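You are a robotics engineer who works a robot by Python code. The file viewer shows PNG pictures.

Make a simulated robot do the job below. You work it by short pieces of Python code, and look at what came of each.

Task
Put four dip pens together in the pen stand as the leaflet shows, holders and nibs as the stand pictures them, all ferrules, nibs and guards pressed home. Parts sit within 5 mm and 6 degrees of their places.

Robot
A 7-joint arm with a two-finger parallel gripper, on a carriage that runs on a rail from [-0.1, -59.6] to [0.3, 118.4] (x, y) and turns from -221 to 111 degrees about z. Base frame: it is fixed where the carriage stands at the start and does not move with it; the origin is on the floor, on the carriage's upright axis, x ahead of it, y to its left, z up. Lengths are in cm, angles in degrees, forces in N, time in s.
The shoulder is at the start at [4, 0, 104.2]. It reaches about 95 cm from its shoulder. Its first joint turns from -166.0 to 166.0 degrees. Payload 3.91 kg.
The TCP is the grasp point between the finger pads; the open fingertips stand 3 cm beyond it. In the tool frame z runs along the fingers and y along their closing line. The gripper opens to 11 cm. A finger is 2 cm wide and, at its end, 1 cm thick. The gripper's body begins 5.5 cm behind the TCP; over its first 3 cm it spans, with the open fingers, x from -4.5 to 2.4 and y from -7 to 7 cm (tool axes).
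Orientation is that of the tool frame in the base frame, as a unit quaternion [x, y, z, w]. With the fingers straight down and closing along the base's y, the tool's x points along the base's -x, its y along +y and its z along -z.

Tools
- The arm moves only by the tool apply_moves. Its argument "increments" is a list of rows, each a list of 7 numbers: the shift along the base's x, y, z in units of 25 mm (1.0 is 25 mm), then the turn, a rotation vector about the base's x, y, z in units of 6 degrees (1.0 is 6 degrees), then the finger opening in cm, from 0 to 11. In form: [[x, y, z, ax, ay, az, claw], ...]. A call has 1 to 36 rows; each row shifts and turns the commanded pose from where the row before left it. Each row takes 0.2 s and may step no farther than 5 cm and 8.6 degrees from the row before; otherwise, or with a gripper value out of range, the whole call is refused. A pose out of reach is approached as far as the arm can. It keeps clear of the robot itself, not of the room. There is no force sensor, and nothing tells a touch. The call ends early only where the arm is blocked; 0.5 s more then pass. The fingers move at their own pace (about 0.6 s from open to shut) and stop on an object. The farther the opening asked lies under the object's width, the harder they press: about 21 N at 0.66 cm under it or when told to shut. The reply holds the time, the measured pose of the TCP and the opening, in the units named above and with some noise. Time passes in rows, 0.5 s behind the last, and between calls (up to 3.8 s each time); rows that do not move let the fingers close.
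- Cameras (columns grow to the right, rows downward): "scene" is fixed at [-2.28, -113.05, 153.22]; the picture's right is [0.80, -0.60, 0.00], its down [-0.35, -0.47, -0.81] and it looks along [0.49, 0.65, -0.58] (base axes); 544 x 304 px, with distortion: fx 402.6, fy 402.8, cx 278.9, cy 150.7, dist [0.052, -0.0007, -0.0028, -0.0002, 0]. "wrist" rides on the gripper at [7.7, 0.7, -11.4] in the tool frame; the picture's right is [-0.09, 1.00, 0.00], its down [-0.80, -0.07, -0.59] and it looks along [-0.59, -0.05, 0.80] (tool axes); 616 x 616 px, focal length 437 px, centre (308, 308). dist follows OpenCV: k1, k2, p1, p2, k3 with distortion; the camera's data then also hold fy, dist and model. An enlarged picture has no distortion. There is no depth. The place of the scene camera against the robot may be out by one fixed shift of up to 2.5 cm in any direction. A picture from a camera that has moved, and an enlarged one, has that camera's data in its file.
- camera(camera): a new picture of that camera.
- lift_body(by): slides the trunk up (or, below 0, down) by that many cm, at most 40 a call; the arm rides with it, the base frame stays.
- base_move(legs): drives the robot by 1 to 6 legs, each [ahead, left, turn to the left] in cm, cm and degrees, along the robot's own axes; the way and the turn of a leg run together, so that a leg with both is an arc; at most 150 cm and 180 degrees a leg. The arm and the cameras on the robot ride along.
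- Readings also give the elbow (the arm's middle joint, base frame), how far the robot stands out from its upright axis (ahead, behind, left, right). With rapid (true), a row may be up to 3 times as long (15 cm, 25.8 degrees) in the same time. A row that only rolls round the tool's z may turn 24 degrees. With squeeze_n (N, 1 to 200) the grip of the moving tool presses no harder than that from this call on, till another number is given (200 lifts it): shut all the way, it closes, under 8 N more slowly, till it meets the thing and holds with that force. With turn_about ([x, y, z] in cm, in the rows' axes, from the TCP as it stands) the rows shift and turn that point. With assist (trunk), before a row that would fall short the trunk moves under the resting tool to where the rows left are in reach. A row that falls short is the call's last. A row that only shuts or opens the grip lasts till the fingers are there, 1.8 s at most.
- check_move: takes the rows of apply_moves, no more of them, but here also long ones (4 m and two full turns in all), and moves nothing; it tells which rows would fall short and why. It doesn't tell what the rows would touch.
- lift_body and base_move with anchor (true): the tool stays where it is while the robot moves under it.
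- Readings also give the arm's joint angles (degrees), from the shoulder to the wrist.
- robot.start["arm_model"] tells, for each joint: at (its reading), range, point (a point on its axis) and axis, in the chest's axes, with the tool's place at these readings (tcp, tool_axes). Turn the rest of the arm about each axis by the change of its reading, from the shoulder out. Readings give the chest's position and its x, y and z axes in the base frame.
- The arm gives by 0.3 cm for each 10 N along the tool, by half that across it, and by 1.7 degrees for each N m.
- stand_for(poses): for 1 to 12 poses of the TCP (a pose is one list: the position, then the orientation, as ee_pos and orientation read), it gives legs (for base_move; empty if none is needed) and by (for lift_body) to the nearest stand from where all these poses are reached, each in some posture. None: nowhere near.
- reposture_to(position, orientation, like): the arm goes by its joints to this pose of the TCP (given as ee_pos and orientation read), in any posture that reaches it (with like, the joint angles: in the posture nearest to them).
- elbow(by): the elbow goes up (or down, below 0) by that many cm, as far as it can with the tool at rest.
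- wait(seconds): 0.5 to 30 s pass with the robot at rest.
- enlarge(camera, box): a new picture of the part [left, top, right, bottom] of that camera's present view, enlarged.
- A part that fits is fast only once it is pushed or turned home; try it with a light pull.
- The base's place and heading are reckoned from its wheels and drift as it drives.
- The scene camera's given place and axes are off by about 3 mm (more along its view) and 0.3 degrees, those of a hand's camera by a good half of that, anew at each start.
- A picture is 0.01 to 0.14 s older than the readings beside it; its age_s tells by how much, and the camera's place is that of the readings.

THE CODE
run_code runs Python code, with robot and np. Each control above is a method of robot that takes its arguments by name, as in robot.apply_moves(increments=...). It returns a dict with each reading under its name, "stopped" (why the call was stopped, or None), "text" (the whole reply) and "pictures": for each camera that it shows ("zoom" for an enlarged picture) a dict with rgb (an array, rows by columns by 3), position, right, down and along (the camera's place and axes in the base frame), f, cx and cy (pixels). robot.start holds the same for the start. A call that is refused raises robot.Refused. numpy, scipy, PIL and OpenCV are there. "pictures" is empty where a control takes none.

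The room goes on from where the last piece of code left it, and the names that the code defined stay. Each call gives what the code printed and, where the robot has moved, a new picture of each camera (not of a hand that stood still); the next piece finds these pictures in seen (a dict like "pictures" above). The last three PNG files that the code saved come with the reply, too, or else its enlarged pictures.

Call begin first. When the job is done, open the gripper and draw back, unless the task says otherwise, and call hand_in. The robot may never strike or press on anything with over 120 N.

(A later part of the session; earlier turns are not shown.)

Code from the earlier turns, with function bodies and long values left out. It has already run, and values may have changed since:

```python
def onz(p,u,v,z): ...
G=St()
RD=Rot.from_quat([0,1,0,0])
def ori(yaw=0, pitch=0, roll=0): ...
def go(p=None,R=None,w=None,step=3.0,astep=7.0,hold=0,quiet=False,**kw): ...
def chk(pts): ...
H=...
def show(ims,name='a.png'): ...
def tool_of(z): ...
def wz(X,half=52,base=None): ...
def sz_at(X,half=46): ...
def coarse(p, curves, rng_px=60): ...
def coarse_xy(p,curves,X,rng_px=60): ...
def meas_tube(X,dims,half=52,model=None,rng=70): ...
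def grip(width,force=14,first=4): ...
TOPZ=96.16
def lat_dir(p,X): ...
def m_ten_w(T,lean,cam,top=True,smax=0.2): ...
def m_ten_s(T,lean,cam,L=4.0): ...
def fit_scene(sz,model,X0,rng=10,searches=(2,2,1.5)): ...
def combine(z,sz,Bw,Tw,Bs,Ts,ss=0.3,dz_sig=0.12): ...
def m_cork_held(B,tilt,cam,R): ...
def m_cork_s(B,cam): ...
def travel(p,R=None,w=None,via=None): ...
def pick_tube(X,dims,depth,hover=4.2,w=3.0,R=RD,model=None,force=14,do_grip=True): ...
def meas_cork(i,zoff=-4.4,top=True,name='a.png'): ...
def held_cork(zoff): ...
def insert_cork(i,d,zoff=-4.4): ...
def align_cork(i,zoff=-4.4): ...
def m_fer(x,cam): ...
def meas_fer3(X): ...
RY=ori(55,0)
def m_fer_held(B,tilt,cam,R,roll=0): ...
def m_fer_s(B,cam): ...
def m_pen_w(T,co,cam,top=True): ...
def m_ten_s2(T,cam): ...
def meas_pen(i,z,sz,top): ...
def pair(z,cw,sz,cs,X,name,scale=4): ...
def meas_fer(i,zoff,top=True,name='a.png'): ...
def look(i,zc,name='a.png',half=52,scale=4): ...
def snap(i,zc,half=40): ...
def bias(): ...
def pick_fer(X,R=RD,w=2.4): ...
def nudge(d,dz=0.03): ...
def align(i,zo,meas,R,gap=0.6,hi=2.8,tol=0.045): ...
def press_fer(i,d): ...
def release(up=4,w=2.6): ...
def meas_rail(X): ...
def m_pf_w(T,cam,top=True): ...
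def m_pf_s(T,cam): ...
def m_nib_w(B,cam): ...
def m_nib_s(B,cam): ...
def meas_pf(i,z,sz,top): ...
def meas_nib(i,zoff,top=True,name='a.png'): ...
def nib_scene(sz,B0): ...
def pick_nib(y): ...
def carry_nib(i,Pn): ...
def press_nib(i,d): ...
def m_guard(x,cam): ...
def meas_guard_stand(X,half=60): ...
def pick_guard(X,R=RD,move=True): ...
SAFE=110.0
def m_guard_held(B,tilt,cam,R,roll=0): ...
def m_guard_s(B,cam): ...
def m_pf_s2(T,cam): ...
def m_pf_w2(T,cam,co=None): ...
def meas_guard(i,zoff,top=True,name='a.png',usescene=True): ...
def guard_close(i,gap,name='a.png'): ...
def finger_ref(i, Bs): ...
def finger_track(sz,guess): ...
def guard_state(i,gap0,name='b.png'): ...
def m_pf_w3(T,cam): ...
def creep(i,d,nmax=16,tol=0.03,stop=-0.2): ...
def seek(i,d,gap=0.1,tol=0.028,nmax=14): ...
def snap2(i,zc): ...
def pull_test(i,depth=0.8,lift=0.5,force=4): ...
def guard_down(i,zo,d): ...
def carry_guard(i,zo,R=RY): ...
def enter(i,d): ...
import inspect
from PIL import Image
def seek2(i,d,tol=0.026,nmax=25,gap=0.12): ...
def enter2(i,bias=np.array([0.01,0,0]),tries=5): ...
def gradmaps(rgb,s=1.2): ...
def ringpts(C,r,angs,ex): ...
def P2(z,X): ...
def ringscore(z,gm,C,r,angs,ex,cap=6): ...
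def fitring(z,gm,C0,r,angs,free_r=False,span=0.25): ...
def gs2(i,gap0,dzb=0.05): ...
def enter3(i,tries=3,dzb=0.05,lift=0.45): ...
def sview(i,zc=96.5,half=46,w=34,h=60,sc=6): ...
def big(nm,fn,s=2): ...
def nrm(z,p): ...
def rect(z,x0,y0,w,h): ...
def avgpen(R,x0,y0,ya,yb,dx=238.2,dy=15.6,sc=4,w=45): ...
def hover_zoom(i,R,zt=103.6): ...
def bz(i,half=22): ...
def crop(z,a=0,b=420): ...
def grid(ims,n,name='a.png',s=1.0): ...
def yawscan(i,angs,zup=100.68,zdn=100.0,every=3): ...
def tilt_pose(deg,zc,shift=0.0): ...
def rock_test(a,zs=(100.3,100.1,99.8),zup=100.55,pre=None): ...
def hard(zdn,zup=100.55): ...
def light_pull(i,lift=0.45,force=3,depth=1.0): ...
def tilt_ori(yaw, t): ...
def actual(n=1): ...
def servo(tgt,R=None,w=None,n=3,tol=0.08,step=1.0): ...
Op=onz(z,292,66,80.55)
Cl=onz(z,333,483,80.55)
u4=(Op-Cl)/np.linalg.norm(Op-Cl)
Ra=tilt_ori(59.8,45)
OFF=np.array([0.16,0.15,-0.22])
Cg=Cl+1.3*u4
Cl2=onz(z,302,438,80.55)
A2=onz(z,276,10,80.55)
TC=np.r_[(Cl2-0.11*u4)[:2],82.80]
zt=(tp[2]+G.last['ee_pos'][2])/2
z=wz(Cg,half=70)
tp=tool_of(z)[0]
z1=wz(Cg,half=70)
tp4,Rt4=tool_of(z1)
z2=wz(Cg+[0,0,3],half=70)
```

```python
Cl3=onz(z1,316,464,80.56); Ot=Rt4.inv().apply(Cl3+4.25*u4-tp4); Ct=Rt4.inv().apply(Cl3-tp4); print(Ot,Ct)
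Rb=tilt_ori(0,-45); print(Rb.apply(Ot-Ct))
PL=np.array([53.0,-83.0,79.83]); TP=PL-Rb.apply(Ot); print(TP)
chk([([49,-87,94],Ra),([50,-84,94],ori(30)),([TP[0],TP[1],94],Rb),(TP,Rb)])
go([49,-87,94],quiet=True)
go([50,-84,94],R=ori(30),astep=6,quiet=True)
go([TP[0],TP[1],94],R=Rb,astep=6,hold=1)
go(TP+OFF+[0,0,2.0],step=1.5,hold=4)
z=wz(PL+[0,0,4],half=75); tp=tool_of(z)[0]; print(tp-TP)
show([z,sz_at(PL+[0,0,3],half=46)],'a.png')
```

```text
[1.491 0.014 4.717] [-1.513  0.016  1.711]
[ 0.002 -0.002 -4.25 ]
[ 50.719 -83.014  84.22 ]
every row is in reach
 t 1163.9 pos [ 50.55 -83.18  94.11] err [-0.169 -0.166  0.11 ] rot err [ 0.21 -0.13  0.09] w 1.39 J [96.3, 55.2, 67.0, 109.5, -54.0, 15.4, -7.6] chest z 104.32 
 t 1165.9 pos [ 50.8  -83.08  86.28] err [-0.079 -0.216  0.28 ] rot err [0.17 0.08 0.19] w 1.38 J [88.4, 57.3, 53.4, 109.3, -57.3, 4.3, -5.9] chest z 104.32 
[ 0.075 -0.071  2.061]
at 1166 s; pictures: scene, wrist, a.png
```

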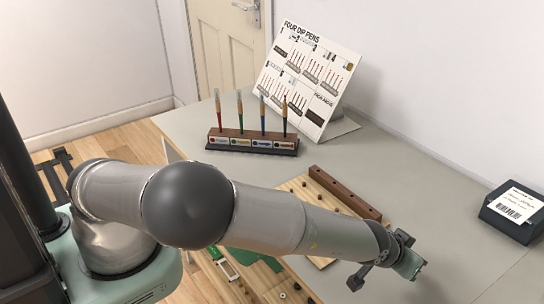

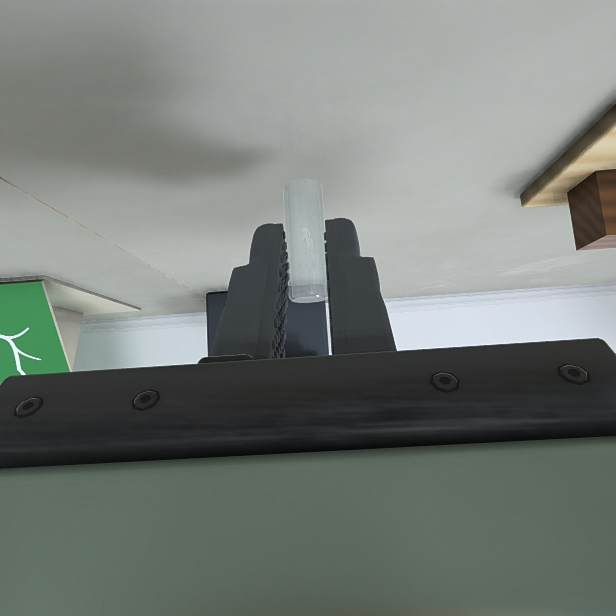

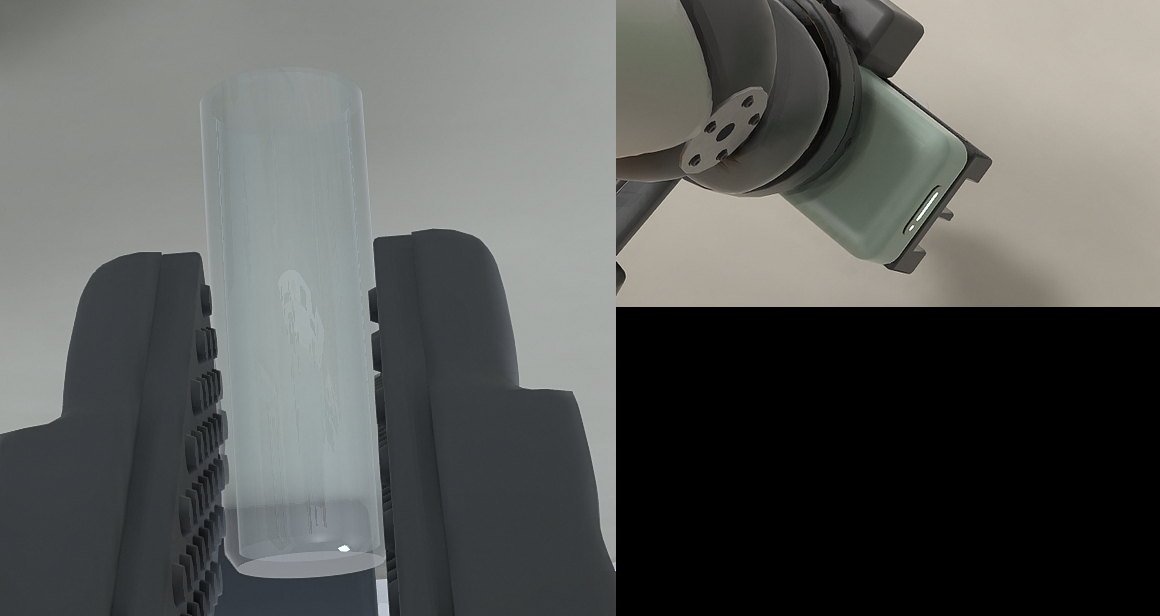

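```python
go(G.p+[0,0,-1.7],step=0.3,hold=4)
z=wz(PL+[0,0,2.2],half=75); tp=tool_of(z)[0]; print(tp-TP)
zt=(tp[2]+G.last['ee_pos'][2])/2
go(G.p+[0,0,TP[2]-0.06-zt],step=0.08,hold=4)
za1=wz(PL+[0,0,2.2],half=75); print(tool_of(za1)[0]-TP)
show([z,za1],'a.png')
```

```text
t 1168.0 pos [ 50.69 -83.03  84.44] err [-0.189 -0.166  0.14 ] rot err [0.17 0.08 0.19] w 1.38 J [86.5, 57.9, 50.2, 109.1, -57.6, 1.6, -5.8] chest z 104.32 
[-0.093 -0.049  0.315]
 t 1169.9 pos [ 50.76 -83.07  84.37] err [-0.119 -0.206  0.397] rot err [ 0.17 -0.28  0.19] w 1.38 J [86.3, 57.9, 49.9, 109.1, -57.6, 1.2, -5.9] chest z 104.33 
[-0.053 -0.035  0.153]
at 1170 s; pictures: scene, wrist, a.png
```

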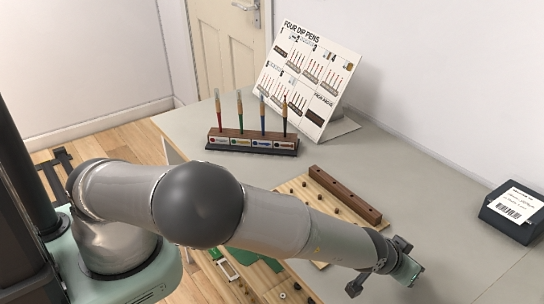

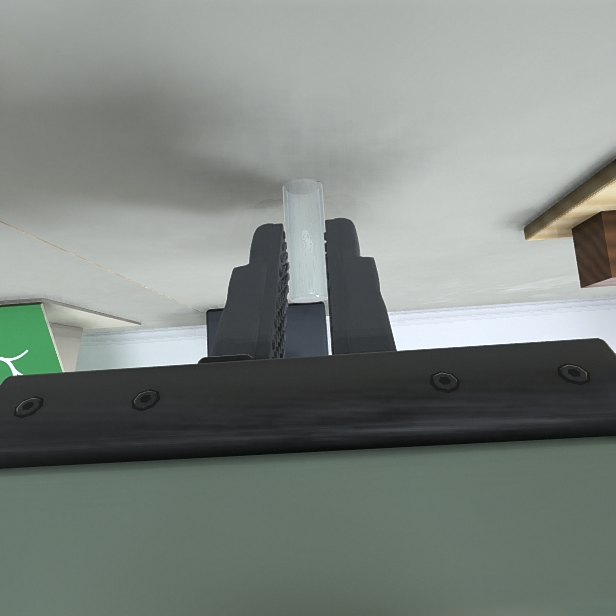

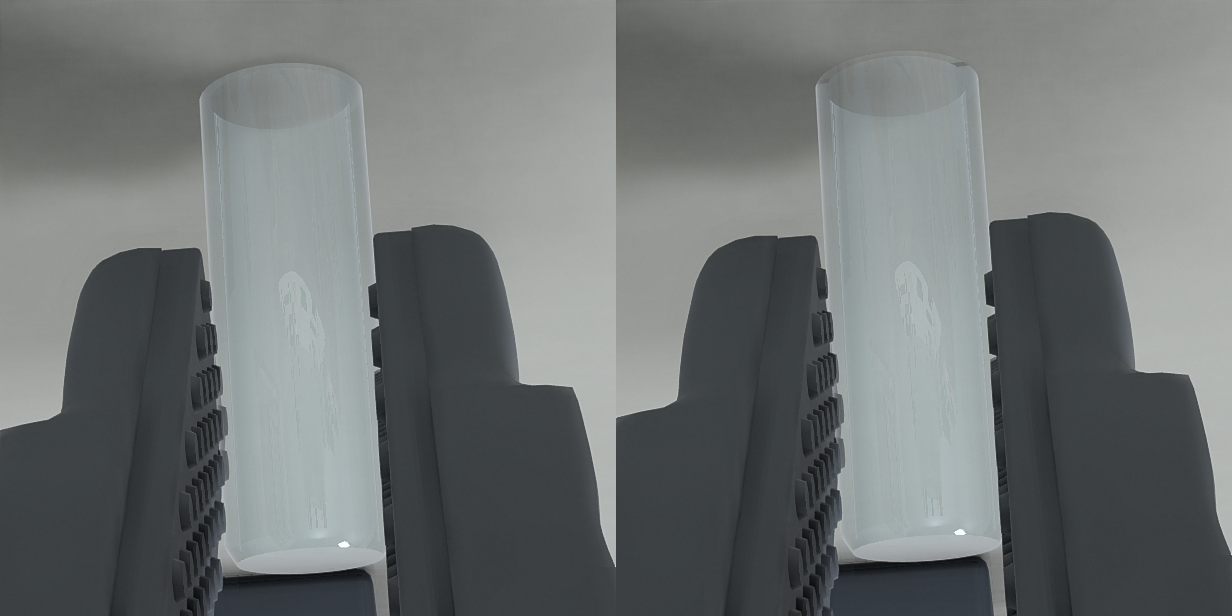

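```python
go(G.p+[0,0,0.08],hold=3,quiet=True)
go(w=1.9,hold=4,quiet=True)
go(w=3.4,hold=3,quiet=True)
z=wz(PL+[0,0,2.2],half=75)
go(G.p+[-2.0,0,4.0],step=0.8,hold=2)
show([z,wz(PL+[0,0,2.2],half=75)],'a.png')
```

```text
t 1175.3 pos [ 48.79 -83.01  88.33] err [-0.089 -0.146  0.277] rot err [ 0.17 -0.18  0.19] w 3.44 J [93.5, 55.9, 57.6, 112.4, -56.6, 6.3, -7.4] chest z 104.32
at 1175 s; pictures: scene, wrist, a.png
```

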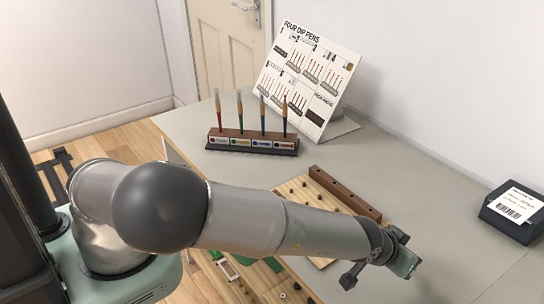

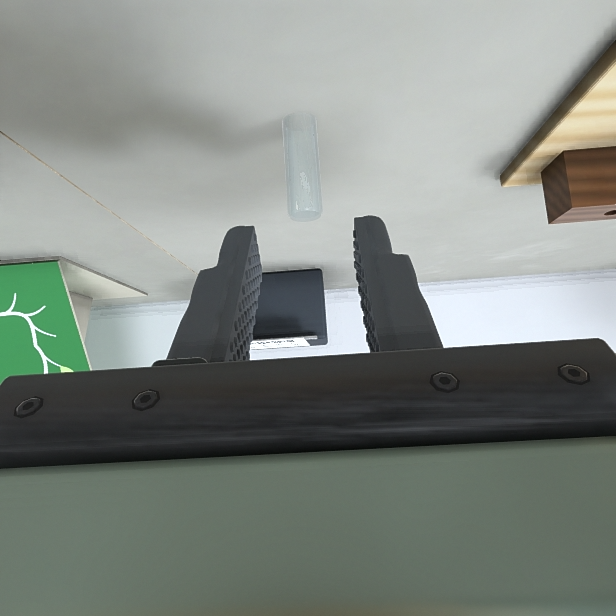

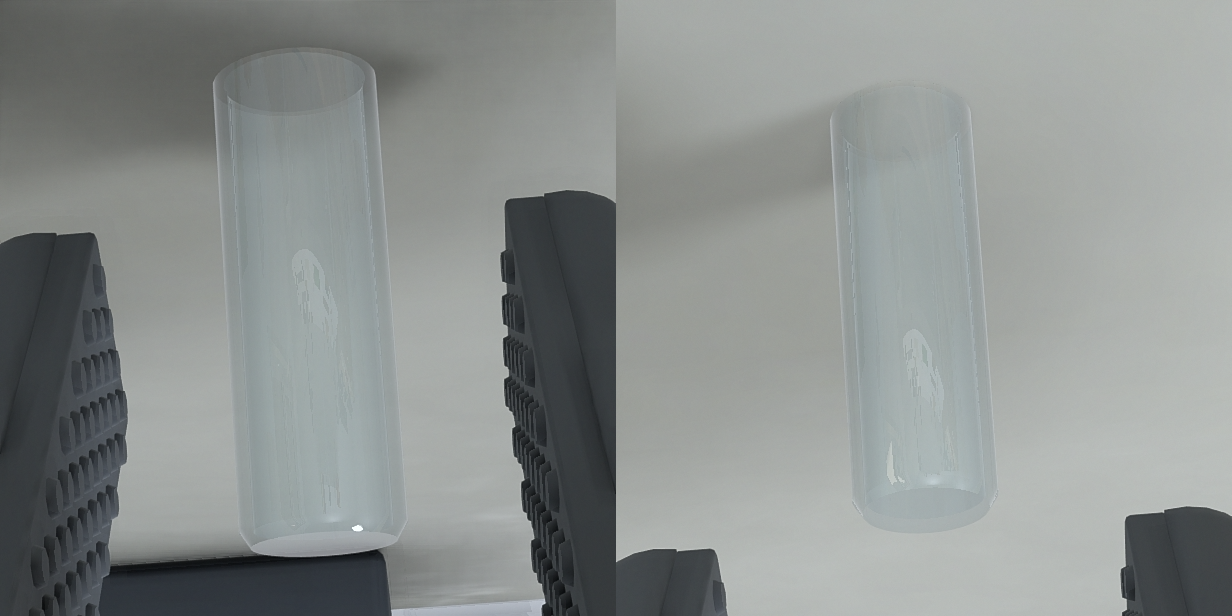

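```python
go(G.p+[0,0,7],quiet=True)
go([53.15,-82.85,95],R=RD,w=3.0,astep=6,hold=1)
go([53.15,-82.85,88.9],hold=4)
X4t=np.array([53.0,-83.03,84.08])
Xm,tp,im=meas_guard_stand(X4t); print(Xm,tp)
ZO=pick_guard(Xm,RD,move=False); print(ZO)
```

```text
t 1178.3 pos [ 53.1  -83.17  95.27] err [-0.05 -0.32  0.27] rot err [0.57 0.   0.  ] w 3.05 J [68.4, 55.2, 57.8, 77.6, -46.4, 72.4, -8.4] chest z 104.28 
 t 1179.8 pos [ 53.1  -83.09  88.94] err [-0.05 -0.24  0.04] rot err [ 0.46 -0.11  0.  ] w 3.05 J [67.7, 59.4, 54.9, 80.2, -49.9, 66.4, -6.3] chest z 104.31 
fit [ 52.886 -82.918] med|r| 0.96 n 84/92
[ 52.886 -82.918  84.08 ] [ 52.991 -82.871  89.117]
fit [ 52.886 -82.917] med|r| 0.98 n 85/92
offset [-0.105 -0.046 -5.037]
 t 1182.0 pos [ 52.8  -83.18  84.8 ] err [-0.255 -0.289  0.12 ] rot err [ 0.46 -0.11  0.  ] w 3.05 J [67.2, 62.5, 52.7, 80.9, -52.2, 62.8, -5.3] chest z 104.27 
fit [ 52.91 -82.99] med|r| 0.58 n 88/92
offset [ 0.022  0.161 -0.669]
fit [ 52.833 -82.942] med|r| 0.96 n 79/92
offset [-0.02   0.082 -0.729]
fit [ 52.999 -83.033] med|r| 1.38 n 74/92
offset [ 0.047 -0.047 -0.832]
 t 1186.8 pos [ 53.   -83.06  84.8 ] err [-0.063 -0.299  0.12 ] rot err [0.46 0.   0.11] w 1.36 J [67.0, 62.4, 52.7, 81.1, -52.1, 62.7, -5.1] chest z 104.27 
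-5.081778018446883
at 1188 s; pictures: scene, wrist, c.png
```

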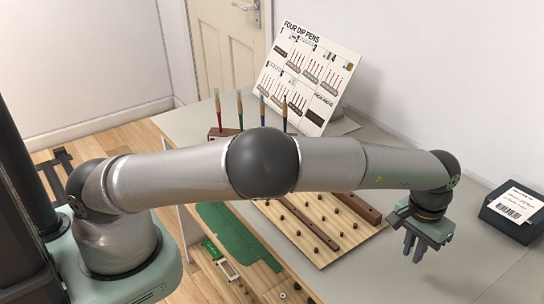

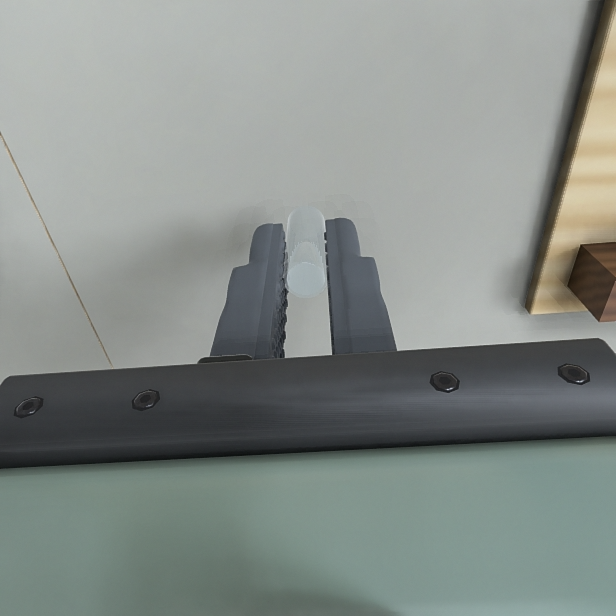

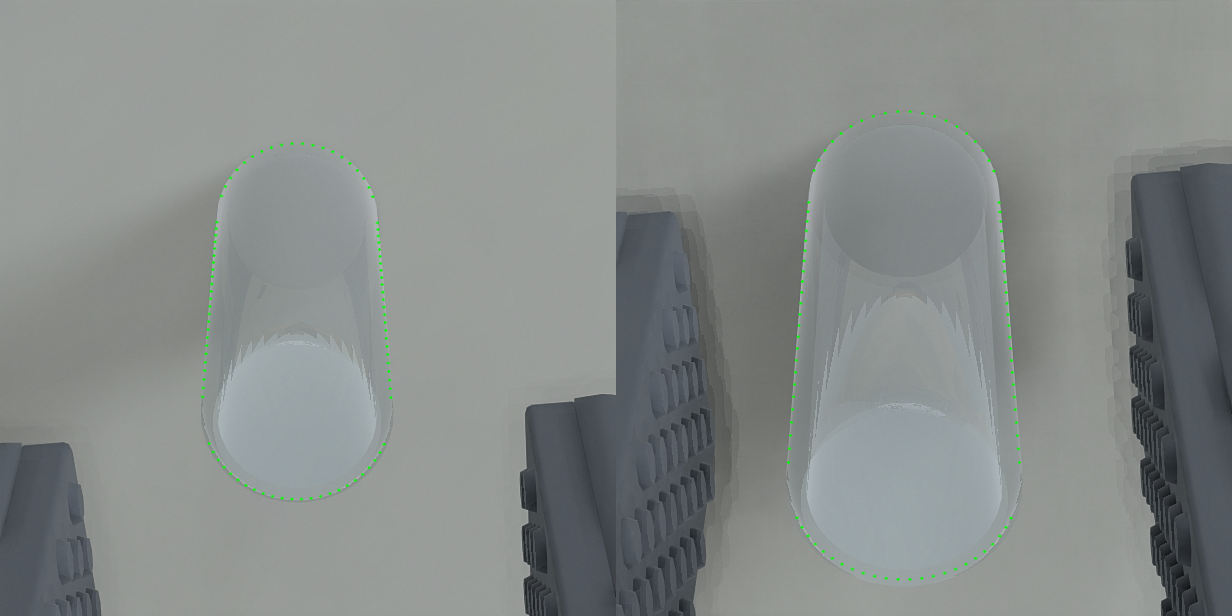

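```python
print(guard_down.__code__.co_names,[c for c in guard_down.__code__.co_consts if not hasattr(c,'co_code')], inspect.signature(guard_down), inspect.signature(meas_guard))
travel([H[3][0]+0.2,H[3][1]+0.2,TOPZ+4.0+4.85-0.2],RY)
go(hold=4,quiet=True)
r_=meas_guard(3); print(r_)
```

```text
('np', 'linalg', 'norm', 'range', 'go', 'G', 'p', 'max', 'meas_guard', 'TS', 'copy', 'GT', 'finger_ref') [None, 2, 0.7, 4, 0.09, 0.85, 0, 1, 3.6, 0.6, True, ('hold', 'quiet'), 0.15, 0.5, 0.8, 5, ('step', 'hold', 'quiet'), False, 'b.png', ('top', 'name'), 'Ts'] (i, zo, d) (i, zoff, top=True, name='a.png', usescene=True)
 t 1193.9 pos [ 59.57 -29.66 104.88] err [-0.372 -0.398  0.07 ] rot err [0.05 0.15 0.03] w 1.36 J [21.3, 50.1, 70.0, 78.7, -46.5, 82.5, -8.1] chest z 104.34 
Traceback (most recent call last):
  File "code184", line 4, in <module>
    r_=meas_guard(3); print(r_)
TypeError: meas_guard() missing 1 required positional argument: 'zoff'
at 1195 s; pictures: scene, wrist
```

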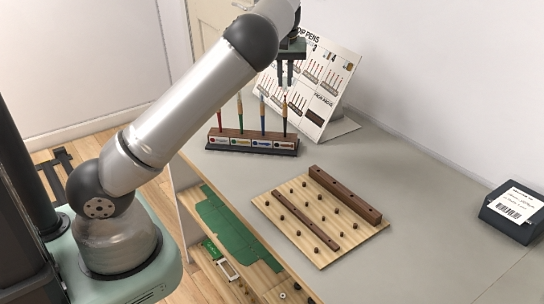

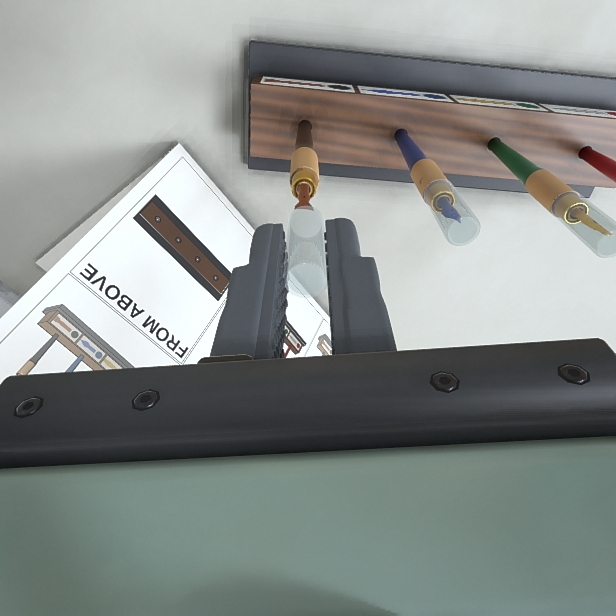

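```python
ZO=-4.85
d=meas_guard(3,ZO); print(d)
```

```text
held in tool [0.056 0.011 4.836] tilt [0.209 0.125]
wrist d [-0.181 -0.057  3.996] | scene lat -0.105 dz 4.046 | joint d [-0.198 -0.08   4.066] T [ 59.733 -29.643  96.132] chi 0.8
[-0.198 -0.08   4.066]
at 1195 s; pictures: a.png
```

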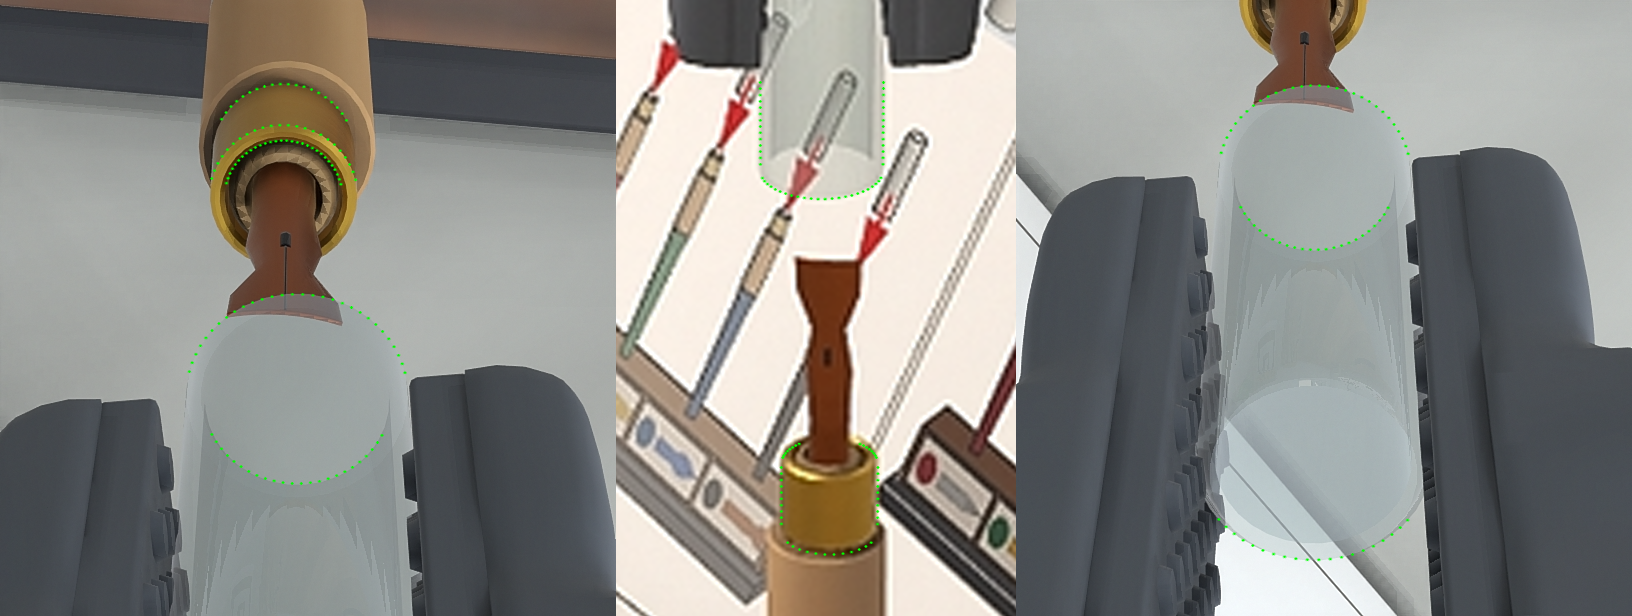

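```python
d=guard_down(3,ZO,d); print(d)
print(gs2(3,d[2],dzb=0.0))
```

```text
held in tool [0.056 0.011 4.837] tilt [0.221 0.111]
wrist d [-0.003  0.012  3.798] | scene lat -0.016 dz 3.793 | joint d [0.001 0.02  3.776] T [ 59.729 -29.642  96.134] chi 1.1
held in tool [0.056 0.011 4.837] tilt [0.221 0.111]
wrist d [0.126 0.004 0.854] | scene lat 0.104 dz 0.797 | joint d [0.152 0.033 0.769] T [ 59.726 -29.652  96.138] chi 1.4
[0.152 0.033 0.769]
tool d [-0.103 -0.103] gap 0.778 sil/bot [-0.109 -0.103] [-0.097 -0.102] g [-0.009  0.   ] cmd z 101.55
[0.143 0.025 0.778]
at 1198 s; pictures: scene, wrist, a.png, b.png
```

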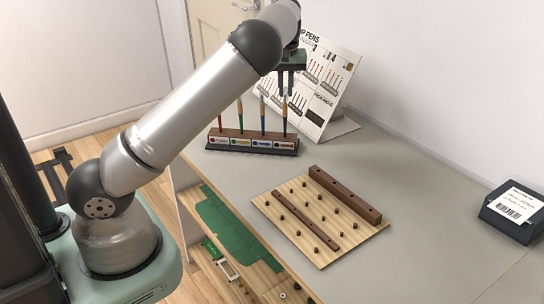

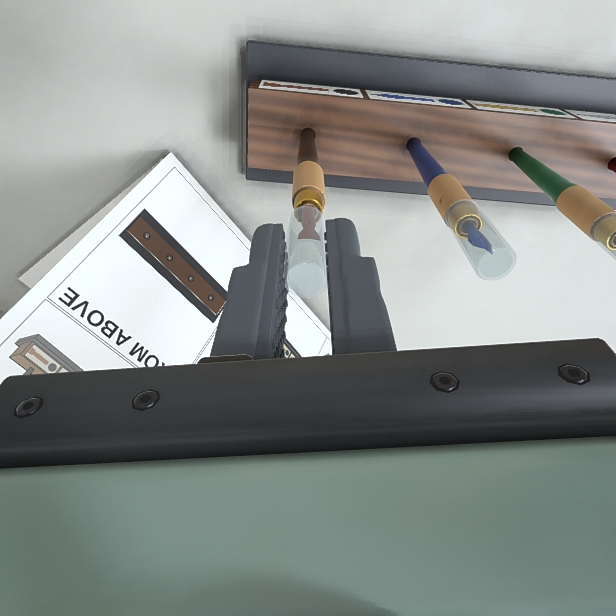

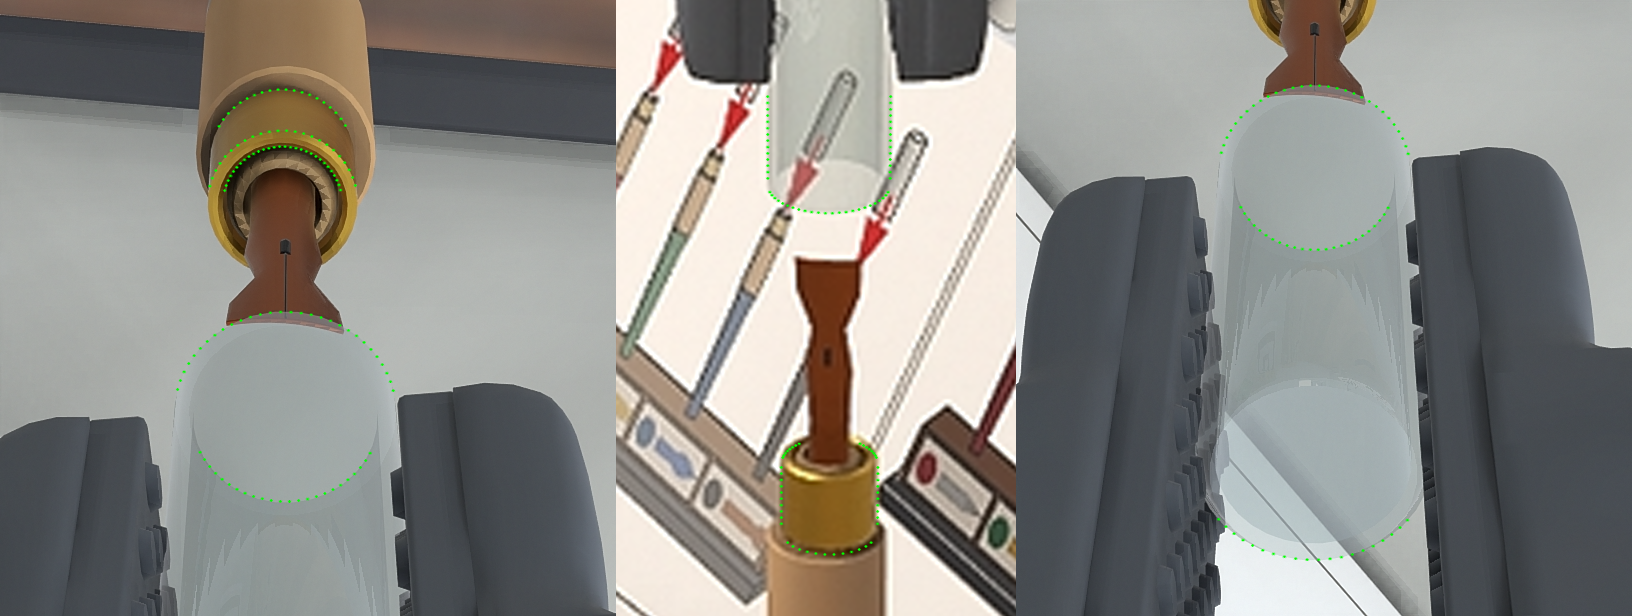

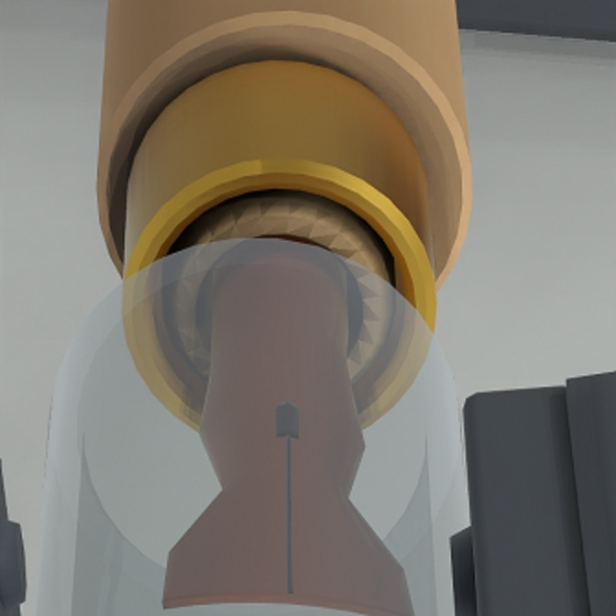

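```python
go(G.p+[-0.14,-0.025,-0.3],step=0.3,hold=2,quiet=True)
d,ok=enter3(3,tries=3,dzb=0.03,lift=-0.28); print(d,ok)
show([sview(3,w=30,sc=5)],'a.png')
```

```text
tool d [0.021 0.047] gap 0.266 sil/bot [0.014 0.046] [0.028 0.048] g [-0.008  0.001] cmd z 100.97
tool d [-0.085 -0.025] gap 0.051 sil/bot [-0.094 -0.026] [-0.075 -0.023] g [-0.007  0.001] cmd z 100.87
tool d [-0.01  -0.002] gap 0.096 sil/bot [-0.017 -0.003] [-0.003 -0.001] g [-0.007  0.001] cmd z 100.92
tool d [-0.04  -0.005] gap -0.263 sil/bot [-0.051 -0.006] [-0.029 -0.003] g [-0.008  0.001] cmd z 100.59
[ 0.027  0.03  -0.263] True
at 1206 s; pictures: scene, wrist, b.png, a.png
```

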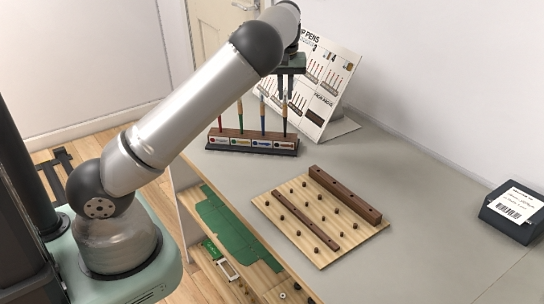

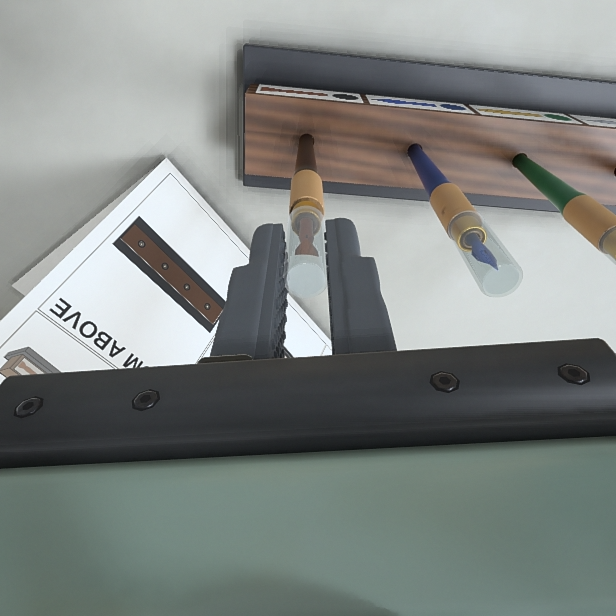

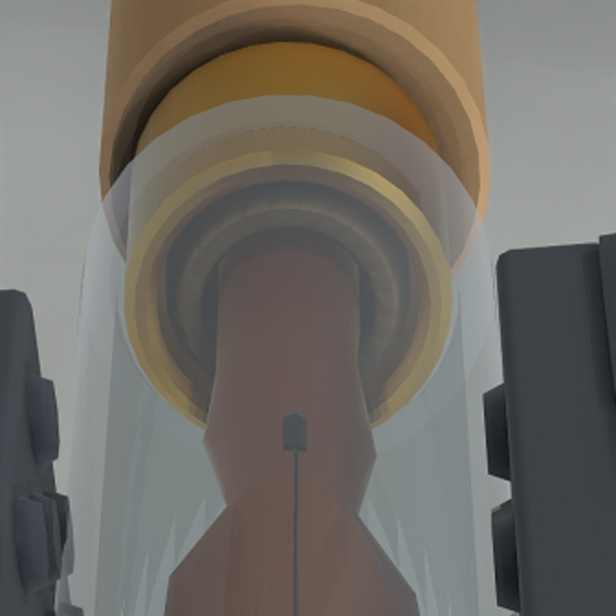

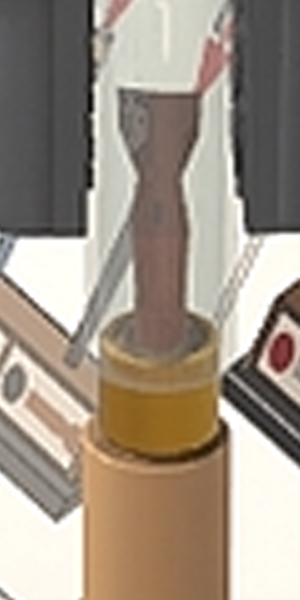

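```python
go(hold=1,squeeze_n=21,quiet=True)
go(G.p+[0,0,-1.22],step=0.1,hold=3)
ims=[sview(3,w=30,sc=5)]; wi=[crop(bz(3))]
go(G.p+[0,0,0.42],step=0.15,hold=4); ims.append(sview(3,w=30,sc=5)); wi.append(crop(bz(3)))
go(G.p+[0,0,0.4],step=0.1,hold=4); ims.append(sview(3,w=30,sc=5)); wi.append(crop(bz(3)))
show(ims,'a.png'); show(wi,'b.png')
```

```text
t 1209.5 pos [ 59.81 -29.55  99.79] err [-0.176 -0.283  0.423] rot err [0.1  0.05 0.03] w 1.38 J [21.0, 53.0, 67.4, 82.3, -49.0, 77.1, -6.3] chest z 104.27 
 t 1211.0 pos [ 59.81 -29.61  99.99] err [-0.176 -0.343  0.203] rot err [0.05 0.15 0.03] w 1.38 J [21.0, 52.9, 67.4, 82.1, -48.8, 77.3, -6.5] chest z 104.26 
 t 1212.7 pos [ 59.87 -29.6  100.37] err [-0.116 -0.333  0.183] rot err [0.05 0.15 0.03] w 1.38 J [21.0, 52.6, 67.5, 81.9, -48.6, 77.6, -6.6] chest z 104.26
at 1213 s; pictures: scene, wrist, a.png, b.png
```

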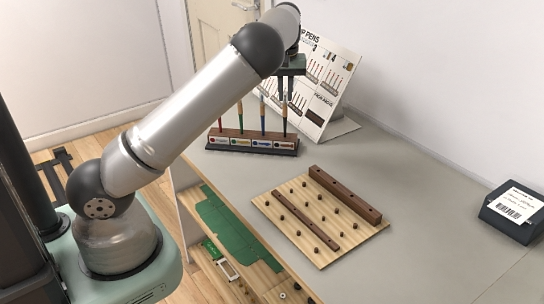

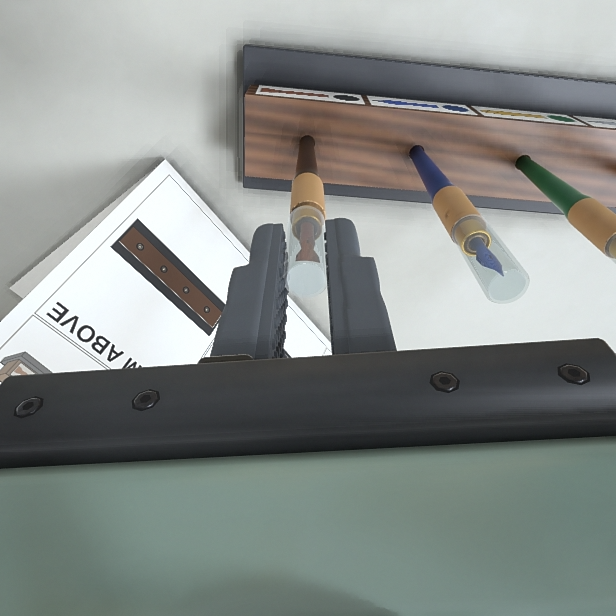

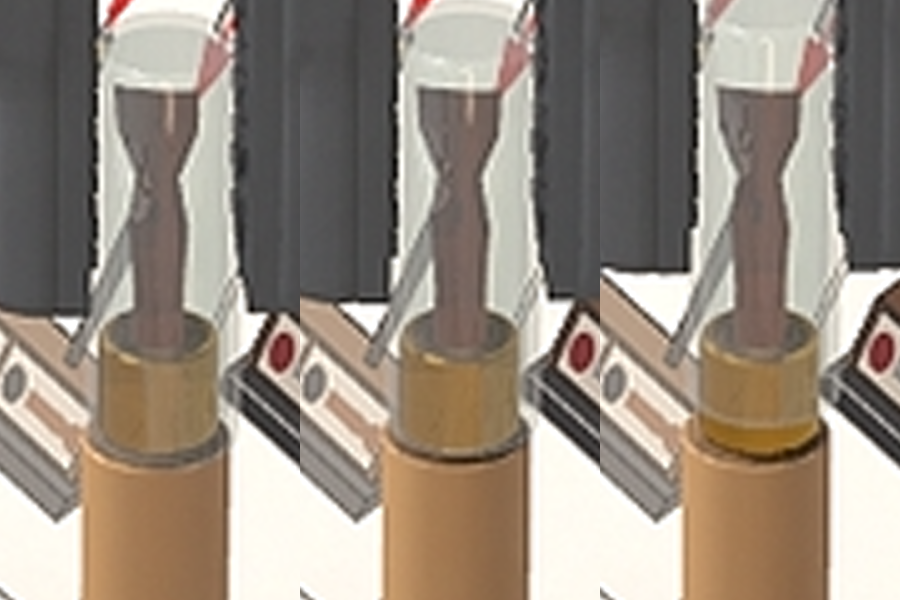

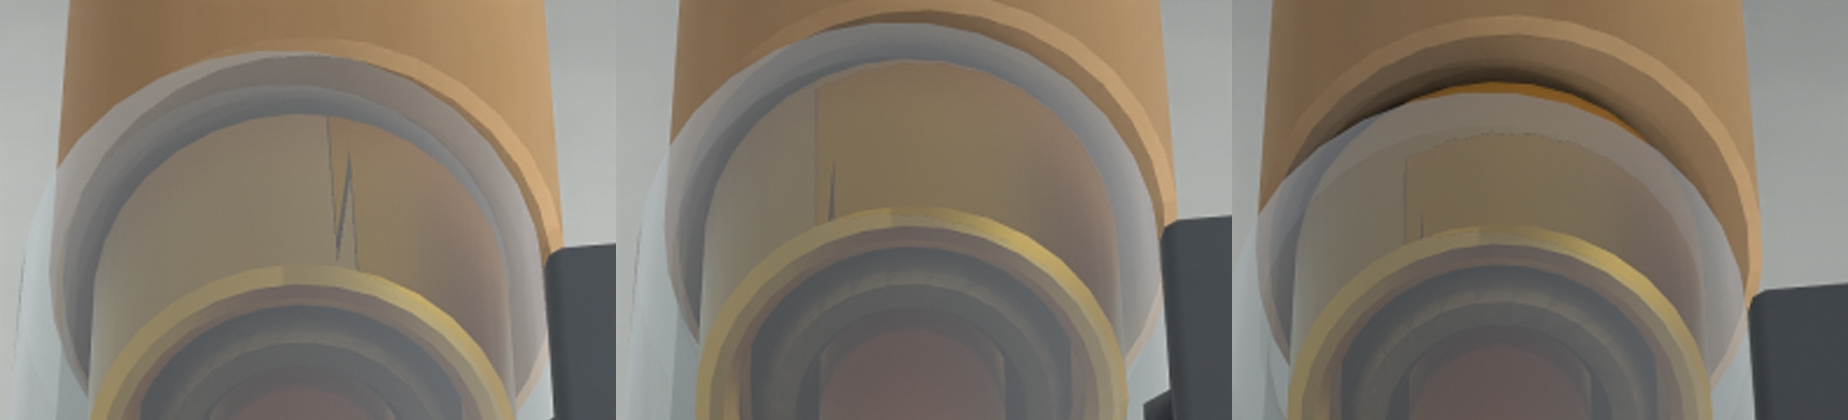

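```python
for k in range(12):
    d=gs2(3,-0.65,dzb=0.03)
    if np.linalg.norm(d[:2])<0.022: break
    go(G.p+[-d[0]*1.2,-d[1]*1.2,0.03*(-1)**k],step=0.3,hold=5,quiet=True)
zs_=G.p[2]-(1.07+d[2])
go([G.p[0],G.p[1],zs_-0.8],step=0.3,hold=5)
ims=[sview(3,w=30,sc=5)]; wi=[crop(bz(3))]
go([G.p[0],G.p[1],zs_-0.1],step=0.1,hold=4); ims.append(sview(3,w=30,sc=5)); wi.append(crop(bz(3)))
go([G.p[0],G.p[1],zs_+0.35],step=0.1,hold=4); ims.append(sview(3,w=30,sc=5)); wi.append(crop(bz(3)))
show(ims,'a.png'); show(wi,'b.png')
```

```text
tool d [-0.04  -0.039] gap -0.682 sil/bot [-0.051 -0.04 ] [-0.029 -0.038] g [-0.008  0.002] cmd z 100.19
tool d [ 0.038 -0.049] gap -0.590 sil/bot [ 0.028 -0.044] [ 0.047 -0.053] g [-0.007  0.001] cmd z 100.22
tool d [0.023 0.043] gap -0.597 sil/bot [0.017 0.05 ] [0.028 0.035] g [-0.008  0.002] cmd z 100.19
tool d [-0.041  0.036] gap -0.581 sil/bot [-0.05   0.035] [-0.031  0.037] g [-0.008  0.002] cmd z 100.22
tool d [-0.054 -0.007] gap -0.651 sil/bot [-0.066 -0.009] [-0.041 -0.005] g [-0.006  0.002] cmd z 100.19
tool d [ 0.034 -0.006] gap -0.650 sil/bot [ 0.034 -0.006] [0.007 0.028] g [-0.008  0.002] cmd z 100.22
tool d [ 0.033 -0.005] gap -0.652 sil/bot [ 0.033 -0.005] [0.008 0.047] g [-0.008  0.002] cmd z 100.19
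tool d [-0.053 -0.006] gap -0.651 sil/bot [-0.065 -0.008] [-0.042 -0.005] g [-0.007  0.   ] cmd z 100.22
tool d [ 0.031 -0.001] gap -0.650 sil/bot [ 0.031 -0.001] [0.01  0.049] g [-0.008  0.003] cmd z 100.19
tool d [ 0.032 -0.001] gap -0.654 sil/bot [ 0.032 -0.001] [0.009 0.056] g [-0.008  0.003] cmd z 100.22
tool d [-0.057 -0.005] gap -0.658 sil/bot [-0.068 -0.005] [-0.045 -0.004] g [-0.007  0.   ] cmd z 100.19
tool d [0.028 0.   ] gap -0.661 sil/bot [0.028 0.   ] [0.006 0.053] g [-0.007  0.003] cmd z 100.22
 t 1230.4 pos [ 59.83 -29.56  99.91] err [-0.099 -0.294  0.932] rot err [ 0.21 -0.15  0.03] w 1.38 J [21.0, 52.7, 67.0, 82.5, -48.7, 76.6, -6.4] chest z 104.23 
 t 1232.7 pos [ 59.8  -29.57  99.83] err [-0.129 -0.304  0.152] rot err [0.15 0.21 0.03] w 1.38 J [20.9, 52.5, 66.9, 82.4, -48.4, 76.9, -6.6] chest z 104.18 
 t 1234.6 pos [ 59.84 -29.6  100.37] err [-0.089 -0.334  0.242] rot err [0.15 0.21 0.03] w 1.38 J [20.8, 52.3, 67.0, 82.0, -48.1, 77.3, -6.8] chest z 104.18
at 1235 s; pictures: scene, wrist, a.png, b.png
```

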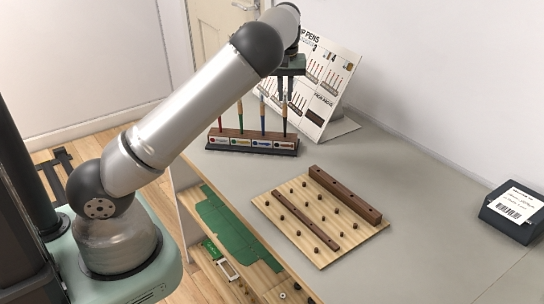

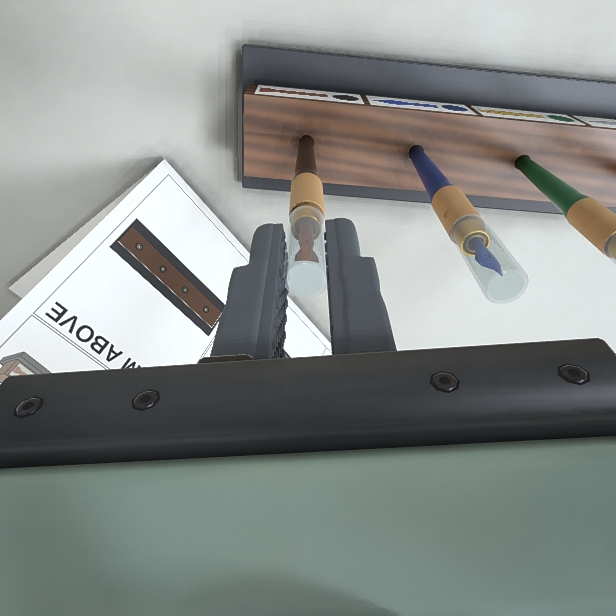

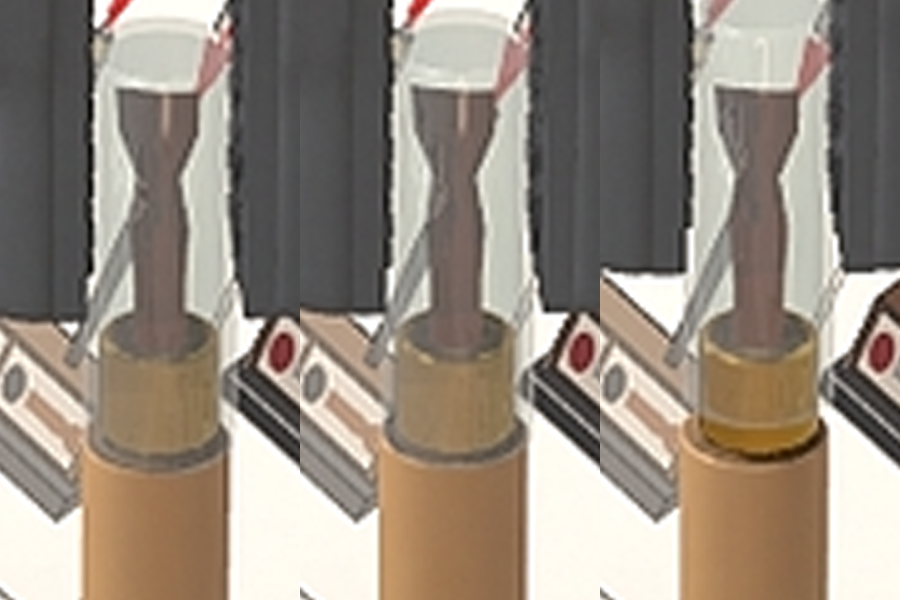

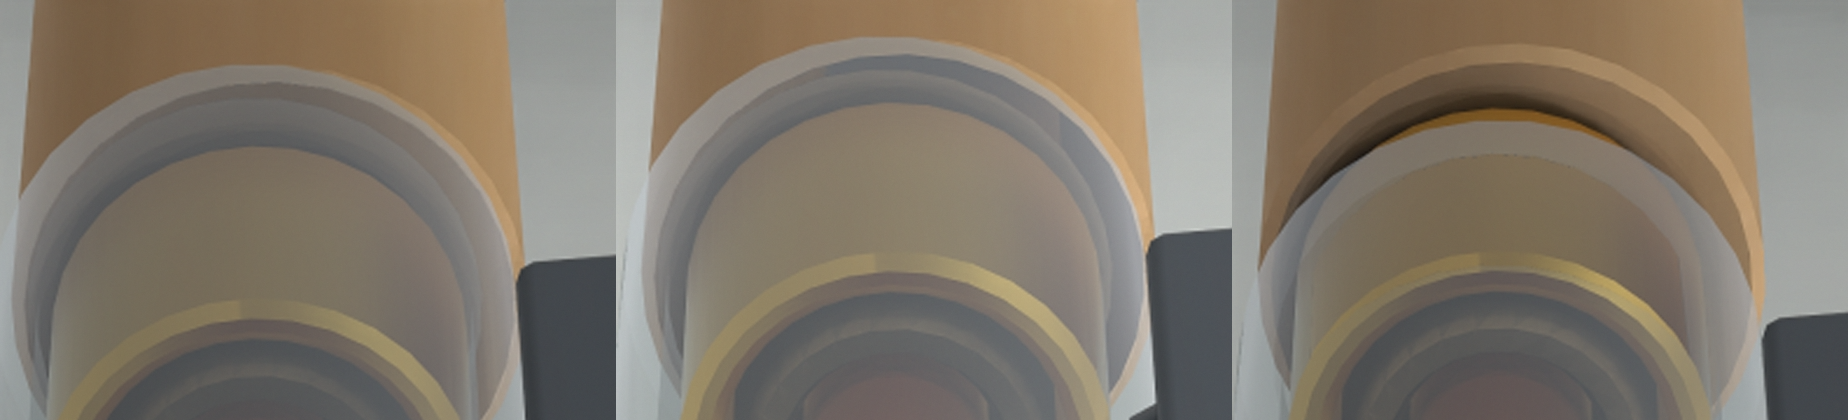

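```python
go([G.p[0],G.p[1],zs_-0.45],step=0.15,hold=3,quiet=True)
go([G.p[0],G.p[1],zs_-0.08],step=0.15,hold=2,quiet=True)
go(w=3.0,hold=4,quiet=True)
go(G.p+[0,0,6],step=1.5,quiet=True)
Rs=tilt_ori(45,-45)
def side_pose(i,dist=22.0,el=18.0,zc=96.5,yaw=45):
    R=tilt_ori(yaw,-45)
    fr=ori(yaw).apply([1,0,0])
    cam=np.r_[H[i][:2],zc]+dist*(np.cos(np.radians(el))*fr+np.array([0,0,np.sin(np.radians(el))]))
    return cam-R.apply([7.7,0.7,-11.4]),R
p,R=side_pose(1); print(p, p+R.apply([0,0,3]), H[1])
chk([([G.p[0],G.p[1],SAFE],RY),([p[0],p[1],SAFE],R),(p,R)])
```

```text
[ 45.376 -25.586 100.682] [ 46.876 -24.086  98.561] [ 50.126 -19.846  84.35 ]
every row is in reach
at 1240 s; pictures: scene, wrist
```

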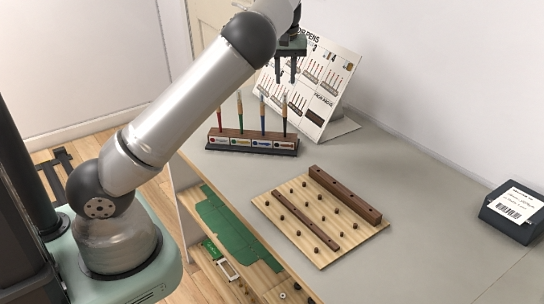

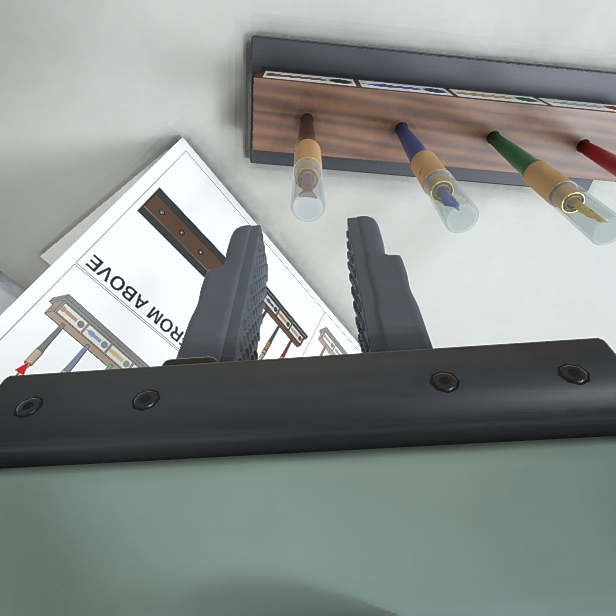

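```python
go([G.p[0],G.p[1],SAFE],quiet=True)
go([p[0],p[1],SAFE],R=R,w=5.0,astep=6,quiet=True)
go(p,step=2,hold=4)
zg=wz(np.r_[H[1][:2],95.7],half=90)
print(zg['f'],zg['position'])
Image.fromarray(zg['rgb'][::-1,::-1]).resize((1232,1232),Image.BICUBIC).save('a.png')
```

```text
t 1245.0 pos [ 45.28 -26.01 100.94] err [-0.096 -0.424  0.258] rot err [0.04 0.05 0.33] w 4.95 J [47.2, 16.9, 72.1, 136.1, -45.3, -3.9, 19.1] chest z 104.26 
1496.4 [ 35.052 -34.991 103.597]
at 1245 s; pictures: scene, wrist, a.png
```

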